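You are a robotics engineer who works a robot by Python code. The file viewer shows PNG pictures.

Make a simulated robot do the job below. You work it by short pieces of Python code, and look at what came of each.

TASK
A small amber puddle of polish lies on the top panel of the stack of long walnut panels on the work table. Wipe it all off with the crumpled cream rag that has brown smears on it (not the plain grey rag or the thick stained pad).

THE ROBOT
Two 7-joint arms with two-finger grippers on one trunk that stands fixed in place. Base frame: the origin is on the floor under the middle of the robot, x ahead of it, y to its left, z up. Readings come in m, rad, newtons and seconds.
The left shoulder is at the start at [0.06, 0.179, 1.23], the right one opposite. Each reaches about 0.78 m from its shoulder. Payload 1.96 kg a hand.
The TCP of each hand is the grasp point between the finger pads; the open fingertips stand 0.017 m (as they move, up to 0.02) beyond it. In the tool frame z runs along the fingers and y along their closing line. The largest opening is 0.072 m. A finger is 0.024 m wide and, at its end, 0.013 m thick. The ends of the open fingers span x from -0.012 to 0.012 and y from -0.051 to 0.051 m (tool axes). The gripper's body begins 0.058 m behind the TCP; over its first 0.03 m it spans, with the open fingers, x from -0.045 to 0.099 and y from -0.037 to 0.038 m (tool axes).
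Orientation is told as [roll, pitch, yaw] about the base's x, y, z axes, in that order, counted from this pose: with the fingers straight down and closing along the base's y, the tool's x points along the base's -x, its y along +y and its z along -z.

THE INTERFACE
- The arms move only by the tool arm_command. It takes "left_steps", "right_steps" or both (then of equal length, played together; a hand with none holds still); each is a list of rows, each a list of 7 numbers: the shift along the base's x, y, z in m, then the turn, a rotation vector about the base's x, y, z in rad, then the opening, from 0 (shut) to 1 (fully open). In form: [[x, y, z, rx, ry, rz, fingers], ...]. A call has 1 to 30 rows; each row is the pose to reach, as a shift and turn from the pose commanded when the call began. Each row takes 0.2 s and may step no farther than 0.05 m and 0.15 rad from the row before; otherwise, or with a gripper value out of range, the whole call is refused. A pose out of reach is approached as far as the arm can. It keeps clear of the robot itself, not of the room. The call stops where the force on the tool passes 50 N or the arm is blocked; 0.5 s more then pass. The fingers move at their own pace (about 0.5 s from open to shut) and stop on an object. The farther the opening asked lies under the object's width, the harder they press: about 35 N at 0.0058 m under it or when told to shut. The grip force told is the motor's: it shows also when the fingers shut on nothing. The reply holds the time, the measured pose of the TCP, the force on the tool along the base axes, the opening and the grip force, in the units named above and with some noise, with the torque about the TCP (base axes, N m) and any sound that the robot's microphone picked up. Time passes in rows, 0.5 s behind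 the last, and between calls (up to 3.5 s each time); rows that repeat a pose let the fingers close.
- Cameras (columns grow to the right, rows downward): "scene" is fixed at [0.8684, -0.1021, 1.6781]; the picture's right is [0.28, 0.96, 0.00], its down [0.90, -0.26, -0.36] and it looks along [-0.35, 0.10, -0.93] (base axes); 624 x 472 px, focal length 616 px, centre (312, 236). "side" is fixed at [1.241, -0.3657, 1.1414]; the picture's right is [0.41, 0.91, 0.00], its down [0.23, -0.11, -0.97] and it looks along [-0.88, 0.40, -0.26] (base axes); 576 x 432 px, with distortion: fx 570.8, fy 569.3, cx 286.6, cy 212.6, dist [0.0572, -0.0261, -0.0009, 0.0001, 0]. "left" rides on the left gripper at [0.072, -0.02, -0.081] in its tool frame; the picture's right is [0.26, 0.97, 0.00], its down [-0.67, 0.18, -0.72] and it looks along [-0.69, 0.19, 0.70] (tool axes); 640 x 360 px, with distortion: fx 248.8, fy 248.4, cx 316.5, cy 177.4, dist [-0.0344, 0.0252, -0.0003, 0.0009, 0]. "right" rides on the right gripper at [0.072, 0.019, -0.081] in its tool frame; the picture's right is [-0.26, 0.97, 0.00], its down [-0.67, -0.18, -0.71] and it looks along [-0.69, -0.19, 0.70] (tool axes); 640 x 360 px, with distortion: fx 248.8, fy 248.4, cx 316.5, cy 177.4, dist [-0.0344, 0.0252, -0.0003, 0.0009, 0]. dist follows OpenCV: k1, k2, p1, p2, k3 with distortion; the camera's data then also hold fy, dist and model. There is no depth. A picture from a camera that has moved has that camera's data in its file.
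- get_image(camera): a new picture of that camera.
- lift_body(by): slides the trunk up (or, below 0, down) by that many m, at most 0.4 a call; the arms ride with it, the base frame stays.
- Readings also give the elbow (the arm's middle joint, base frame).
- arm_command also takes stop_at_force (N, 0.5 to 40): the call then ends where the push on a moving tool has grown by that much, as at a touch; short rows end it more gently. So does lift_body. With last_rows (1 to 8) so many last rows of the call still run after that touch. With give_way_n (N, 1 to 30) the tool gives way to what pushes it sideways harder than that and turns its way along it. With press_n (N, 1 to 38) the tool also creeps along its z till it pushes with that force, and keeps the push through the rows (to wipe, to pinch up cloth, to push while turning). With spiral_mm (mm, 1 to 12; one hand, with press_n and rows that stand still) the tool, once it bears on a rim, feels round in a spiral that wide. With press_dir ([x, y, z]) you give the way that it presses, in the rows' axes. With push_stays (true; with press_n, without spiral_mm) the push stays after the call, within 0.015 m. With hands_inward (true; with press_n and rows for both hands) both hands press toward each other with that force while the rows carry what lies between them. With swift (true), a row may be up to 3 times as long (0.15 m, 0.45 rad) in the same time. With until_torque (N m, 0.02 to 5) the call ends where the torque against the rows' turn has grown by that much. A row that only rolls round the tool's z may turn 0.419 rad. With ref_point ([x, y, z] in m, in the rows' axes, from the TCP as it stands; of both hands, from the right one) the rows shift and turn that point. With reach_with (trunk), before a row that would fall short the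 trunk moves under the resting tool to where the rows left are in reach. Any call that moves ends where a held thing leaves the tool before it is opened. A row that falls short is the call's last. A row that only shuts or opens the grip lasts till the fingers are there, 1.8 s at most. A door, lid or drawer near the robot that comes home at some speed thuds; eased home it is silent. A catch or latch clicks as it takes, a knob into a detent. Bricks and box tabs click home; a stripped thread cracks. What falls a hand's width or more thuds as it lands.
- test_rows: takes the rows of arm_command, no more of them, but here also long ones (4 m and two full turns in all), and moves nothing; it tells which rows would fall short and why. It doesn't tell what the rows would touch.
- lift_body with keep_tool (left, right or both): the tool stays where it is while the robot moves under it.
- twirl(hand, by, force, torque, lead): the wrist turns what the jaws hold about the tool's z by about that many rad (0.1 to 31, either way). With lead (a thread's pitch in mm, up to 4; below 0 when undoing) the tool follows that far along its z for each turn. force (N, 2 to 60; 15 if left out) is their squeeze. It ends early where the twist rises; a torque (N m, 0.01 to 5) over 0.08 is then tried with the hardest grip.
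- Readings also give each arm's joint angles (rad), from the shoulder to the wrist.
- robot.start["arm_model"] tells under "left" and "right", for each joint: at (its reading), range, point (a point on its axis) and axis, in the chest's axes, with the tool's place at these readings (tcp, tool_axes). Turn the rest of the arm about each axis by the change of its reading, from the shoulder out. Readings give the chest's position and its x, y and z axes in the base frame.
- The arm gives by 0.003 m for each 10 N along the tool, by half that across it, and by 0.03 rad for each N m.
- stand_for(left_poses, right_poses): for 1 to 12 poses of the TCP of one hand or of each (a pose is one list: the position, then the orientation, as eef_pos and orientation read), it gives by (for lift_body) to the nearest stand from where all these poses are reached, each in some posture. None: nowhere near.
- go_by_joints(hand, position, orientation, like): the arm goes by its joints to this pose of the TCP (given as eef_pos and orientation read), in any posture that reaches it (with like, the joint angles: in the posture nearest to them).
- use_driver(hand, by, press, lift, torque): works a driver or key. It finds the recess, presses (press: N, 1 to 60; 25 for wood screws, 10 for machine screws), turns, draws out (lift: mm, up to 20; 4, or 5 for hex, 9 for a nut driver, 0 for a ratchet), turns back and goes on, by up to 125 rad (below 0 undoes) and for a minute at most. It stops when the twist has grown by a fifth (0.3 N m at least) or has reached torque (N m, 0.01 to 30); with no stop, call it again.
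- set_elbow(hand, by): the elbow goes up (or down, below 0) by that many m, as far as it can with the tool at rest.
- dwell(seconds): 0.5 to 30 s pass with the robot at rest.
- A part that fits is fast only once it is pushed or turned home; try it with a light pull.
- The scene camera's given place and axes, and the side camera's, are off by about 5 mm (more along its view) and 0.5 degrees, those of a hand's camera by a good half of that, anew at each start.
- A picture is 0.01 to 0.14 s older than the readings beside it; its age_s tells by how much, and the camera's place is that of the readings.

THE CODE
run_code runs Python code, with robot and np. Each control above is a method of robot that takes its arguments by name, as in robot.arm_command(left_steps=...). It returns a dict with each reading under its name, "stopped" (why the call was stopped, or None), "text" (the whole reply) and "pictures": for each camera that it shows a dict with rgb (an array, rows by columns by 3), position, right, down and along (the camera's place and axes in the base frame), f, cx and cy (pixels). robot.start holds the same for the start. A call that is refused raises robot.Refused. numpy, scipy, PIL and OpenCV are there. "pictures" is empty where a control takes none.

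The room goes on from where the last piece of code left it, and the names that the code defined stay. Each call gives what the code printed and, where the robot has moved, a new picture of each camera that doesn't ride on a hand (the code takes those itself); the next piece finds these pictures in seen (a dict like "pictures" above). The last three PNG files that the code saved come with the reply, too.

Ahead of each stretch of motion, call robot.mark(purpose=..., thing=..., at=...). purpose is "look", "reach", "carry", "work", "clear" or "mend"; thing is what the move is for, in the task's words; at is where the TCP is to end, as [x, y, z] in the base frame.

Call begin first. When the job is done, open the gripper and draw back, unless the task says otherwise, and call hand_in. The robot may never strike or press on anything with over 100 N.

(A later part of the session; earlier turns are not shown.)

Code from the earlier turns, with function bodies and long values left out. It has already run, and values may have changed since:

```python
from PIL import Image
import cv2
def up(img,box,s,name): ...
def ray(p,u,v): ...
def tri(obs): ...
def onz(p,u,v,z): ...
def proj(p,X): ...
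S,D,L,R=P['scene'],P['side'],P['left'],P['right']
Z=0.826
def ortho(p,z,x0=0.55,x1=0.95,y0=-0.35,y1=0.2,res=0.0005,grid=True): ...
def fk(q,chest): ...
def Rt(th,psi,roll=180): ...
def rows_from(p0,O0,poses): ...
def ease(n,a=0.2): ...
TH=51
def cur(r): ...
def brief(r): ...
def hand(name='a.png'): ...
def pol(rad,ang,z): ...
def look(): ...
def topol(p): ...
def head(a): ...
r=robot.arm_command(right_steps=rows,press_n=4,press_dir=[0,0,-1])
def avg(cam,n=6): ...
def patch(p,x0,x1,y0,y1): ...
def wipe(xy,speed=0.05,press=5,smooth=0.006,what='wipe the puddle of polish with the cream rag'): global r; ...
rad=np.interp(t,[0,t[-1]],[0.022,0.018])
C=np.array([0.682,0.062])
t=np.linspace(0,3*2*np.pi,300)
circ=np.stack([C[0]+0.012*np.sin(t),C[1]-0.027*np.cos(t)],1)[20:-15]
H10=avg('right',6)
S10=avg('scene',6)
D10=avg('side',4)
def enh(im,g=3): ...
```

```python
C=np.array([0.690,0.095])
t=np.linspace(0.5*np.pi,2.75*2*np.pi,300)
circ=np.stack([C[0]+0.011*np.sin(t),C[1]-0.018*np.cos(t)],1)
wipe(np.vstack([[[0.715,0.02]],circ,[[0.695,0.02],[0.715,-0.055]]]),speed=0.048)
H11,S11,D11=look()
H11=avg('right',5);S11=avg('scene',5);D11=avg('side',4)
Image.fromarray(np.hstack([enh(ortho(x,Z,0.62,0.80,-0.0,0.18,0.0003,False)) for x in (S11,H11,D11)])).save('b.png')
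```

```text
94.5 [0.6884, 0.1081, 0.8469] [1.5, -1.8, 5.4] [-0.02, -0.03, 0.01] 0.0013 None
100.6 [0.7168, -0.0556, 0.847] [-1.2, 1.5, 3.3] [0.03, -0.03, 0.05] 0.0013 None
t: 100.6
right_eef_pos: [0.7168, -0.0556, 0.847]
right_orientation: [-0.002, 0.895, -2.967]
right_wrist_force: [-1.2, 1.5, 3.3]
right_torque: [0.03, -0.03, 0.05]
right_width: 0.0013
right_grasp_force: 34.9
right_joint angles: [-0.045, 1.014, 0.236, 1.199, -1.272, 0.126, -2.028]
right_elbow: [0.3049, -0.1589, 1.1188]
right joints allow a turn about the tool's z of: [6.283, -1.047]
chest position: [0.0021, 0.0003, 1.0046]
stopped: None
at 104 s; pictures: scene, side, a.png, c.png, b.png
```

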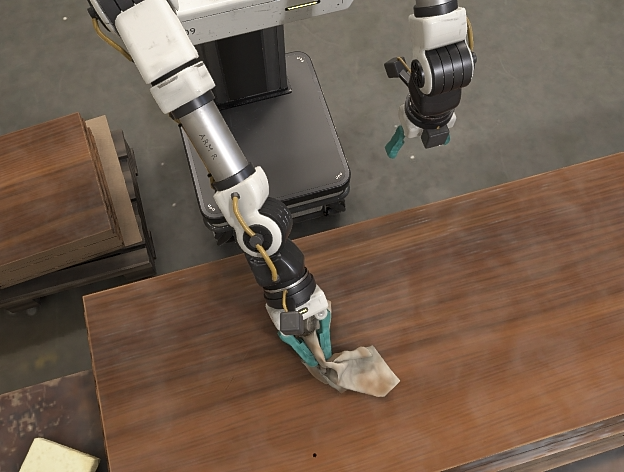

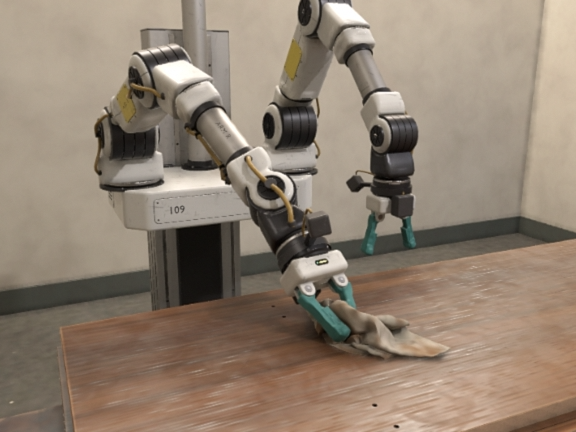

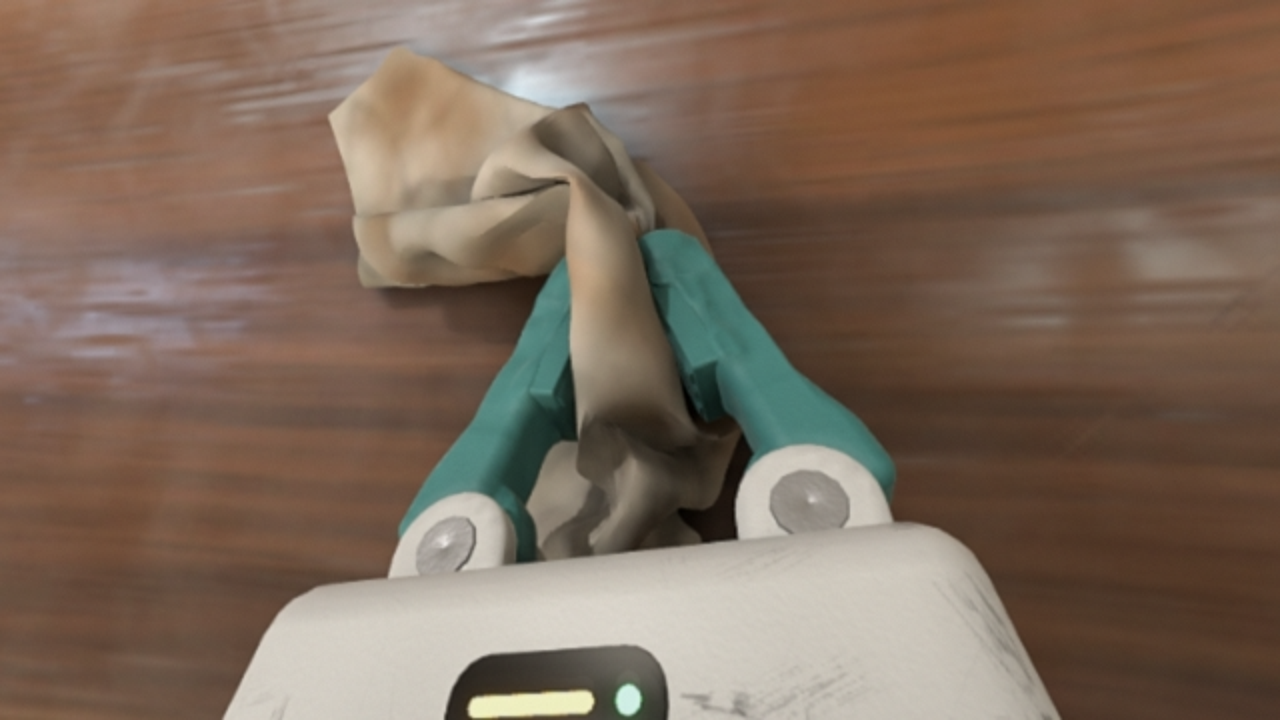

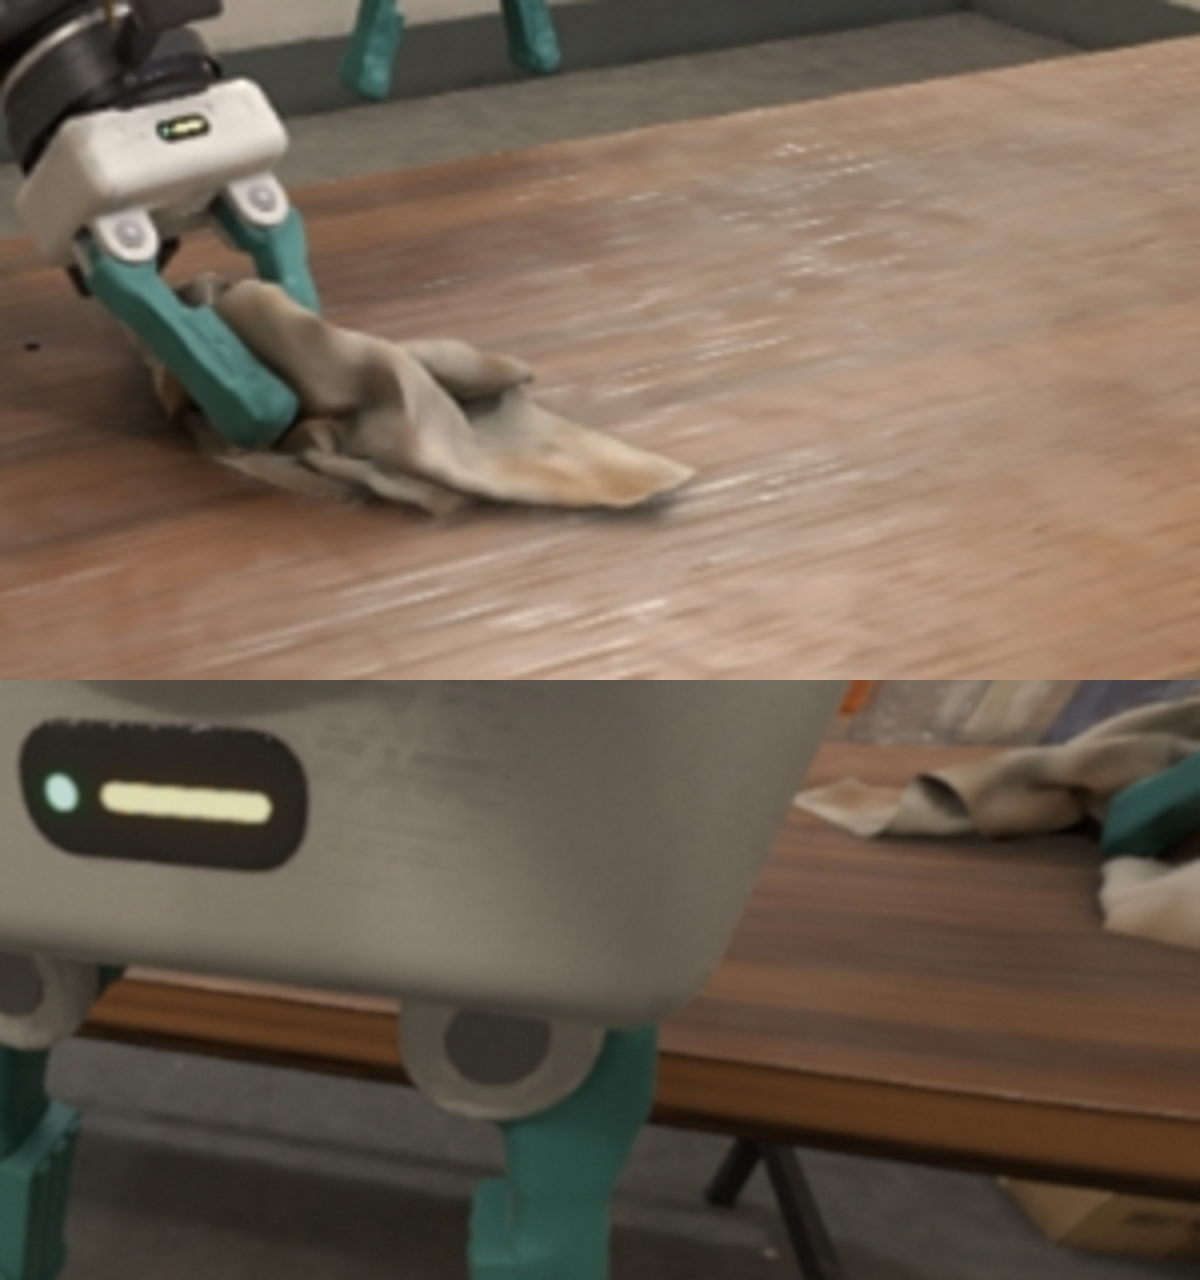

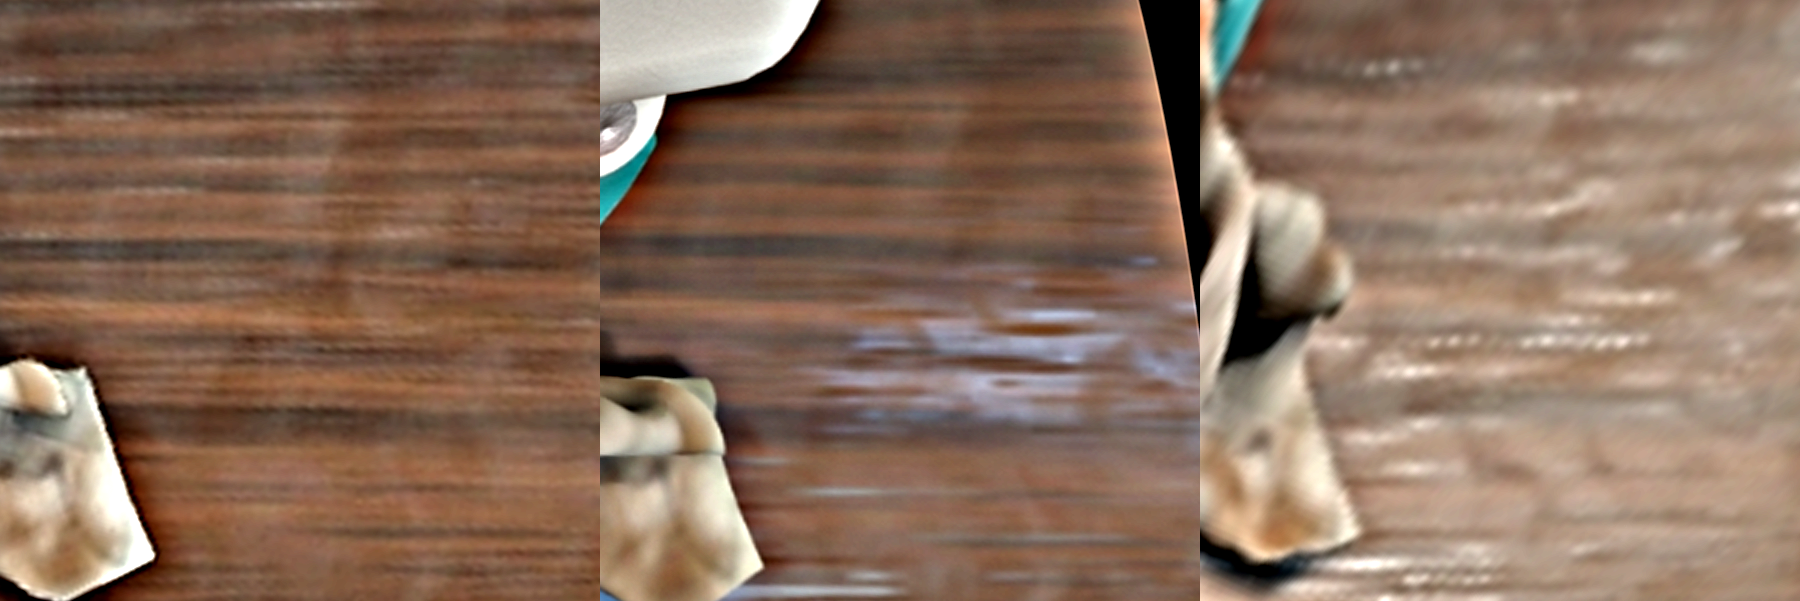

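```python
p,O=cur(r)
B=np.array([0.764,-0.196,0.851])
path=[]
for s in ease(14,0.3):
    q=p+(B-p)*s; q[2]+=0.04*np.sin(np.pi*min(s,1))**0.6 if s<0.9999 else 0
    path.append((q,Rt(TH,10-20*s),0))
rows=rows_from(p,O,path)
t=robot.test_rows(right_steps=rows)['text'];print(t)
if t.startswith('every'):
    robot.mark(purpose='carry',thing='cream rag back to its place',at=B.tolist())
    r=robot.arm_command(right_steps=rows);brief(r)
    H12=avg('right',4);S12=avg('scene',5);D12=avg('side',4)
    Image.fromarray(H12['rgb']).resize((1280,720),Image.BICUBIC).save('a.png')
    Image.fromarray(np.vstack([np.hstack([enh(ortho(x,Z,0.60,0.83,-0.11,0.2,0.0004,False),2.5) for x in pr]) for pr in ((S,S12),(D,D12))])).save('b.png')
    Lp=avg('left',3);Image.fromarray(Lp['rgb']).crop((0,180,240,360)).rotate(180).resize((1200,900),Image.BICUBIC).save('c.png')
```

```text
every row is in reach
t: 110.9
right_eef_pos: [0.7635, -0.1983, 0.848]
right_orientation: [0.003, 0.887, 2.96]
right_wrist_force: [1.1, 0.5, 0.9]
right_torque: [0.01, 0.01, 0.04]
right_width: 0.0013
right_grasp_force: 35.2
right_joint angles: [0.136, 1.194, 0.34, 0.86, -1.115, 0.368, -2.199]
right_elbow: [0.3205, -0.2004, 1.0751]
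right joints allow a turn about the tool's z of: [6.283, -0.873]
chest position: [0.0029, -0.0008, 1.0032]
stopped: None
at 115 s; pictures: scene, side, a.png, b.png, c.png
```

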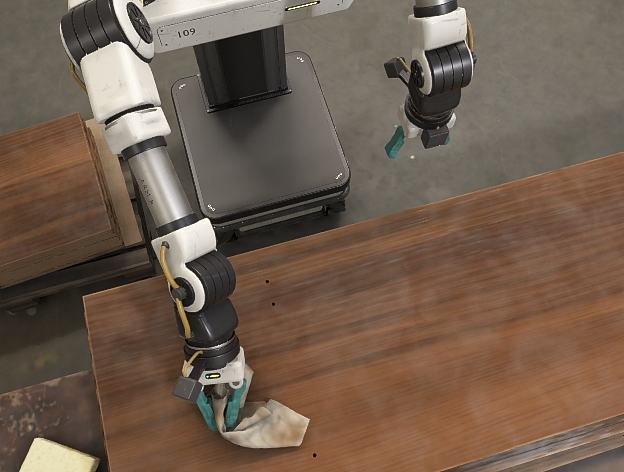

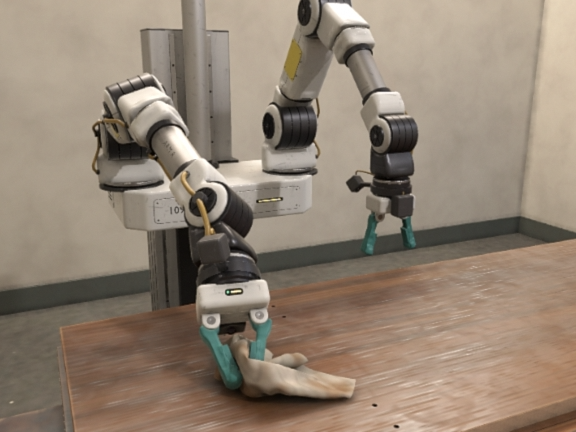

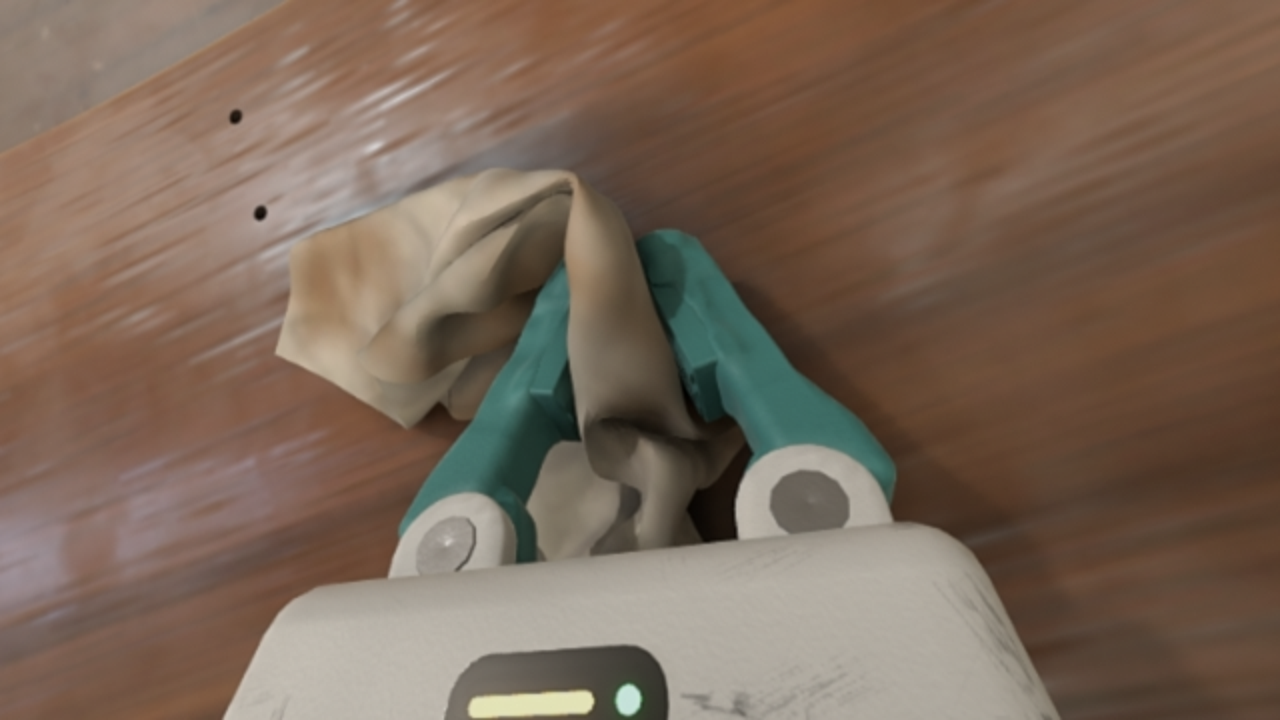

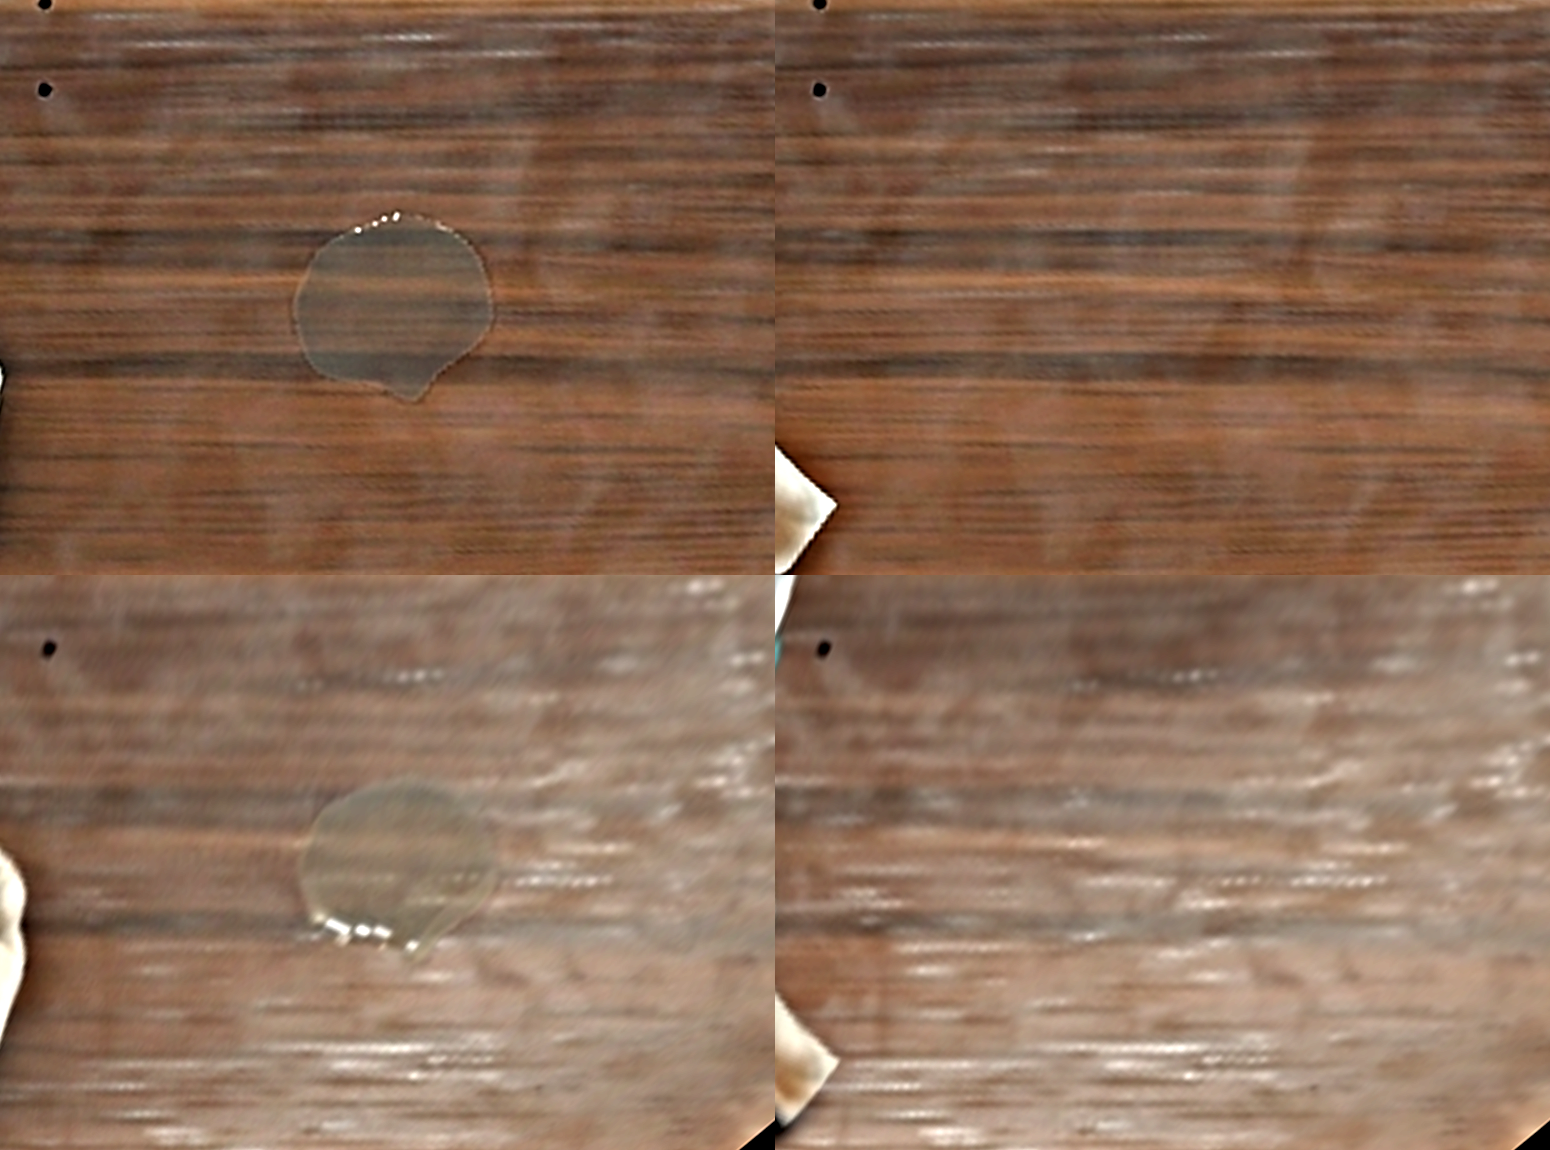

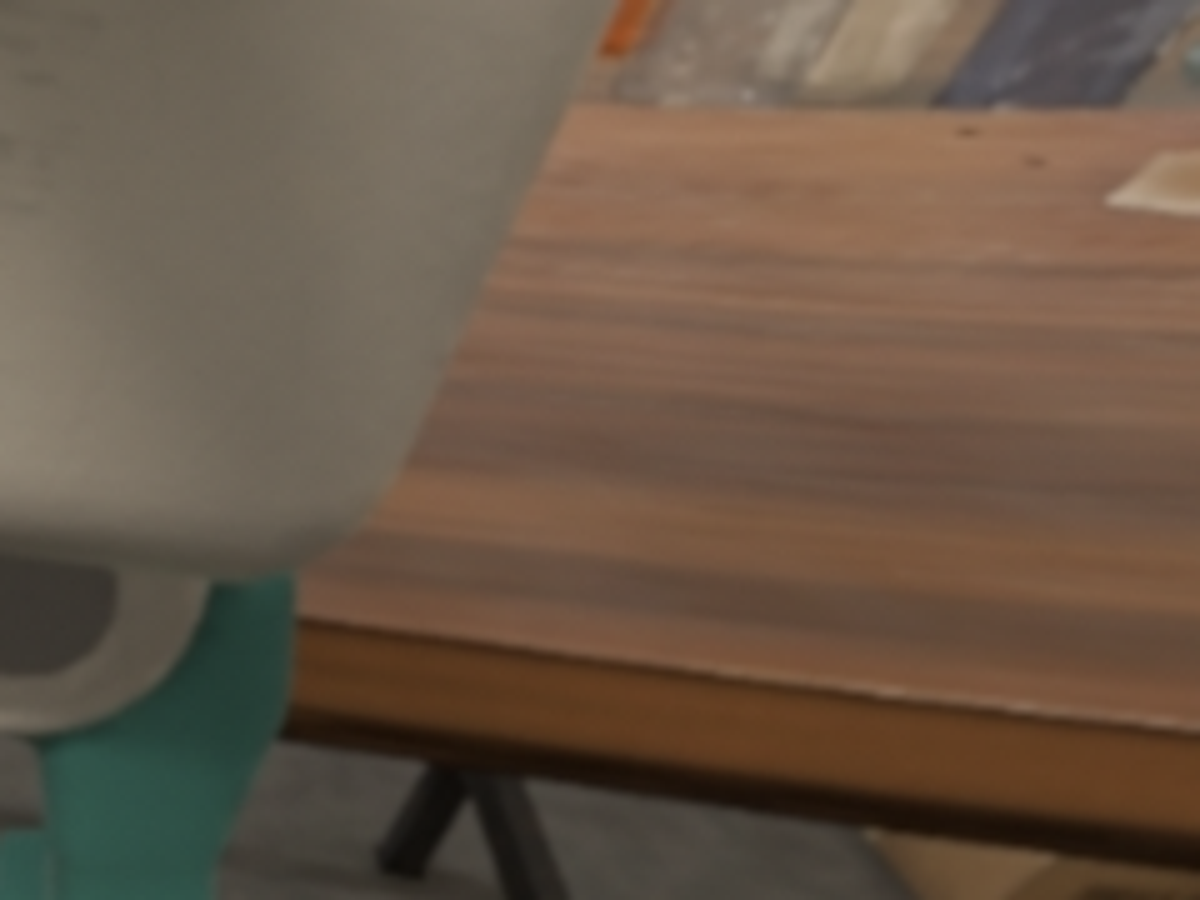

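```python
p,O=cur(r)
d=np.array([-0.11,0.015,0.14])
rows=[[0,0,0.001,0,0,0,0.4],[-0.001,0,0.003,0,0,0,0.6],[-0.002,0,0.005,0,0,0,0.7],[-0.004,0,0.008,0,0,0,0.8]]
b=np.array(rows[-1][:3])
rows+=[[*map(float,b+(d-b)*s),0,0,0,1] for s in ease(10,0.35)]
robot.mark(purpose='clear',thing='cream rag',at=(p+d).tolist())
r=robot.arm_command(right_steps=rows);brief(r)
H13=avg('right',4);S13=avg('scene',4)
Image.fromarray(H13['rgb']).resize((1280,720),Image.BICUBIC).save('a.png')
Image.fromarray(np.vstack([enh(ortho(x,Z,0.62,0.86,-0.3,0.2,0.0004,False),2) for x in (S,S13)])).save('b.png')
```

```text
t: 118.1
right_eef_pos: [0.6542, -0.1827, 0.9885]
right_orientation: [0.004, 0.88, 2.966]
right_wrist_force: [-0.4, 0.2, -0.7]
right_torque: [0.0, -0.02, -0.01]
right_width: 0.0715
right_grasp_force: 0.1
right_joint angles: [0.215, 0.511, 0.346, 1.571, -1.056, 0.361, -2.077]
right_elbow: [0.218, -0.2017, 1.2233]
right joints allow a turn about the tool's z of: [6.283, -1.047]
chest position: [0.0024, -0.0008, 1.0032]
stopped: None
at 118 s; pictures: scene, side, a.png, b.png
```

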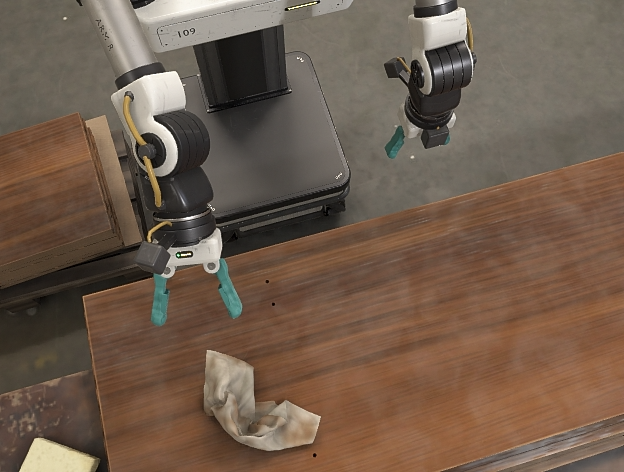

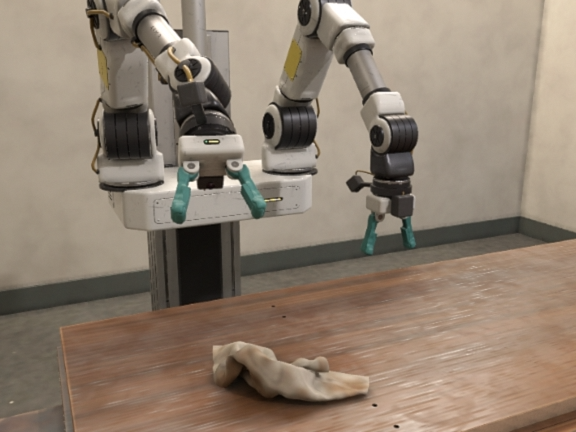

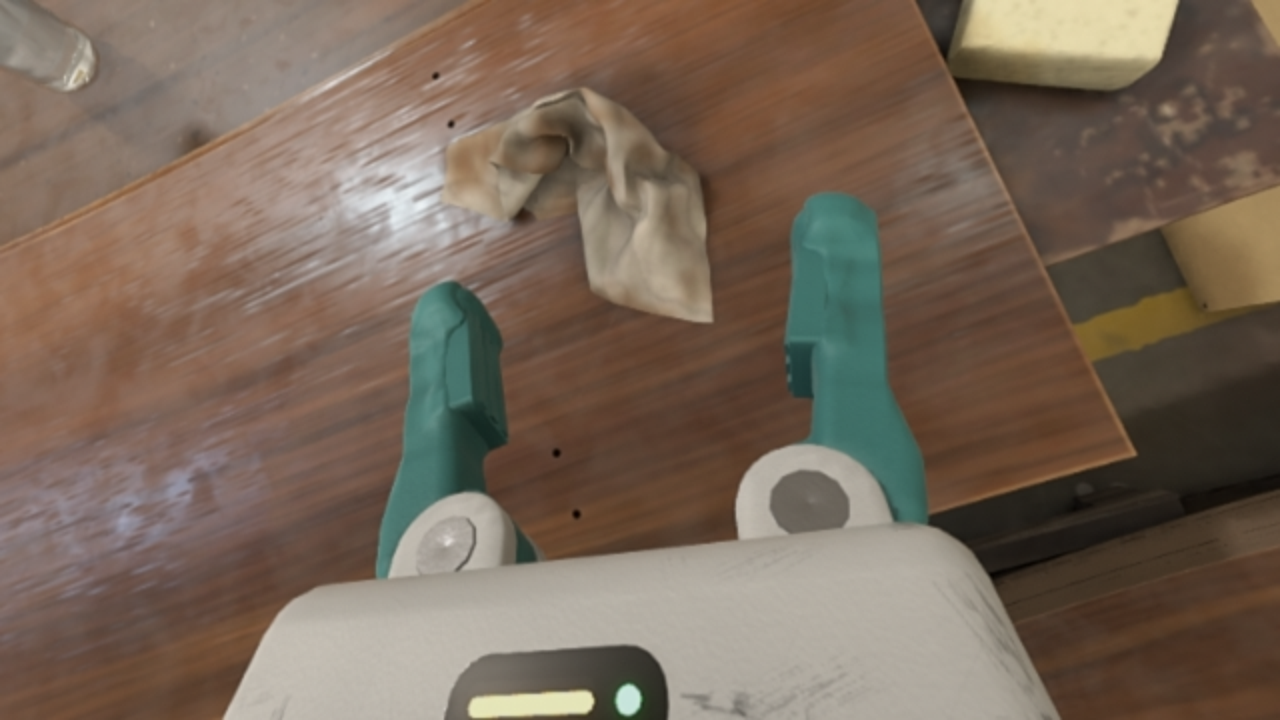

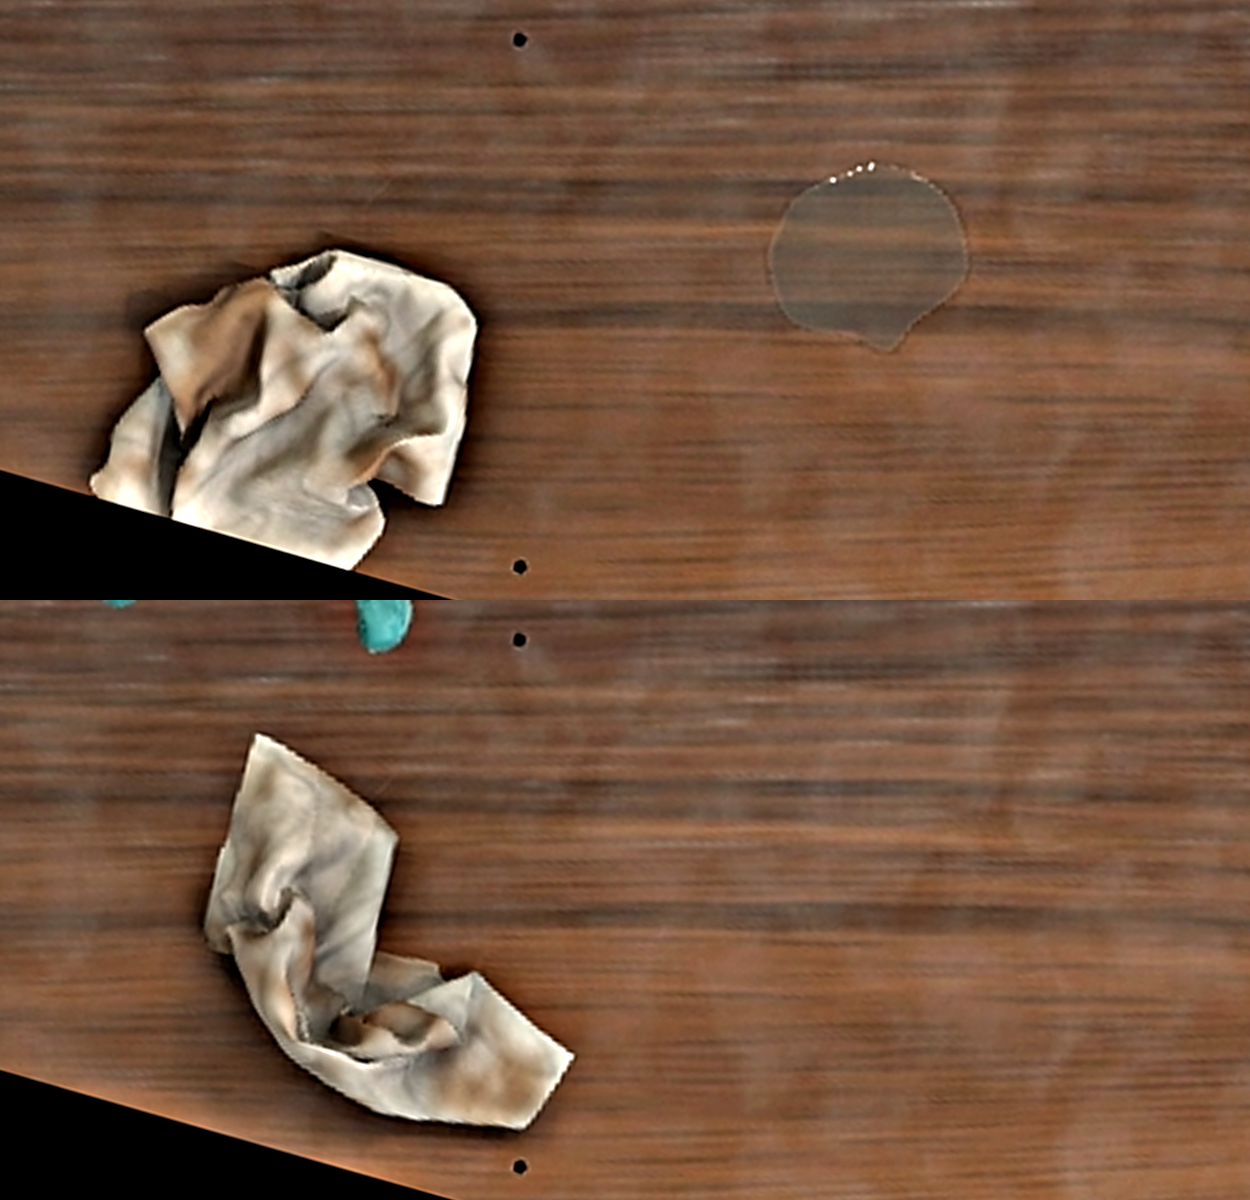

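Request:
hand_in()

```text
Handed in.
```

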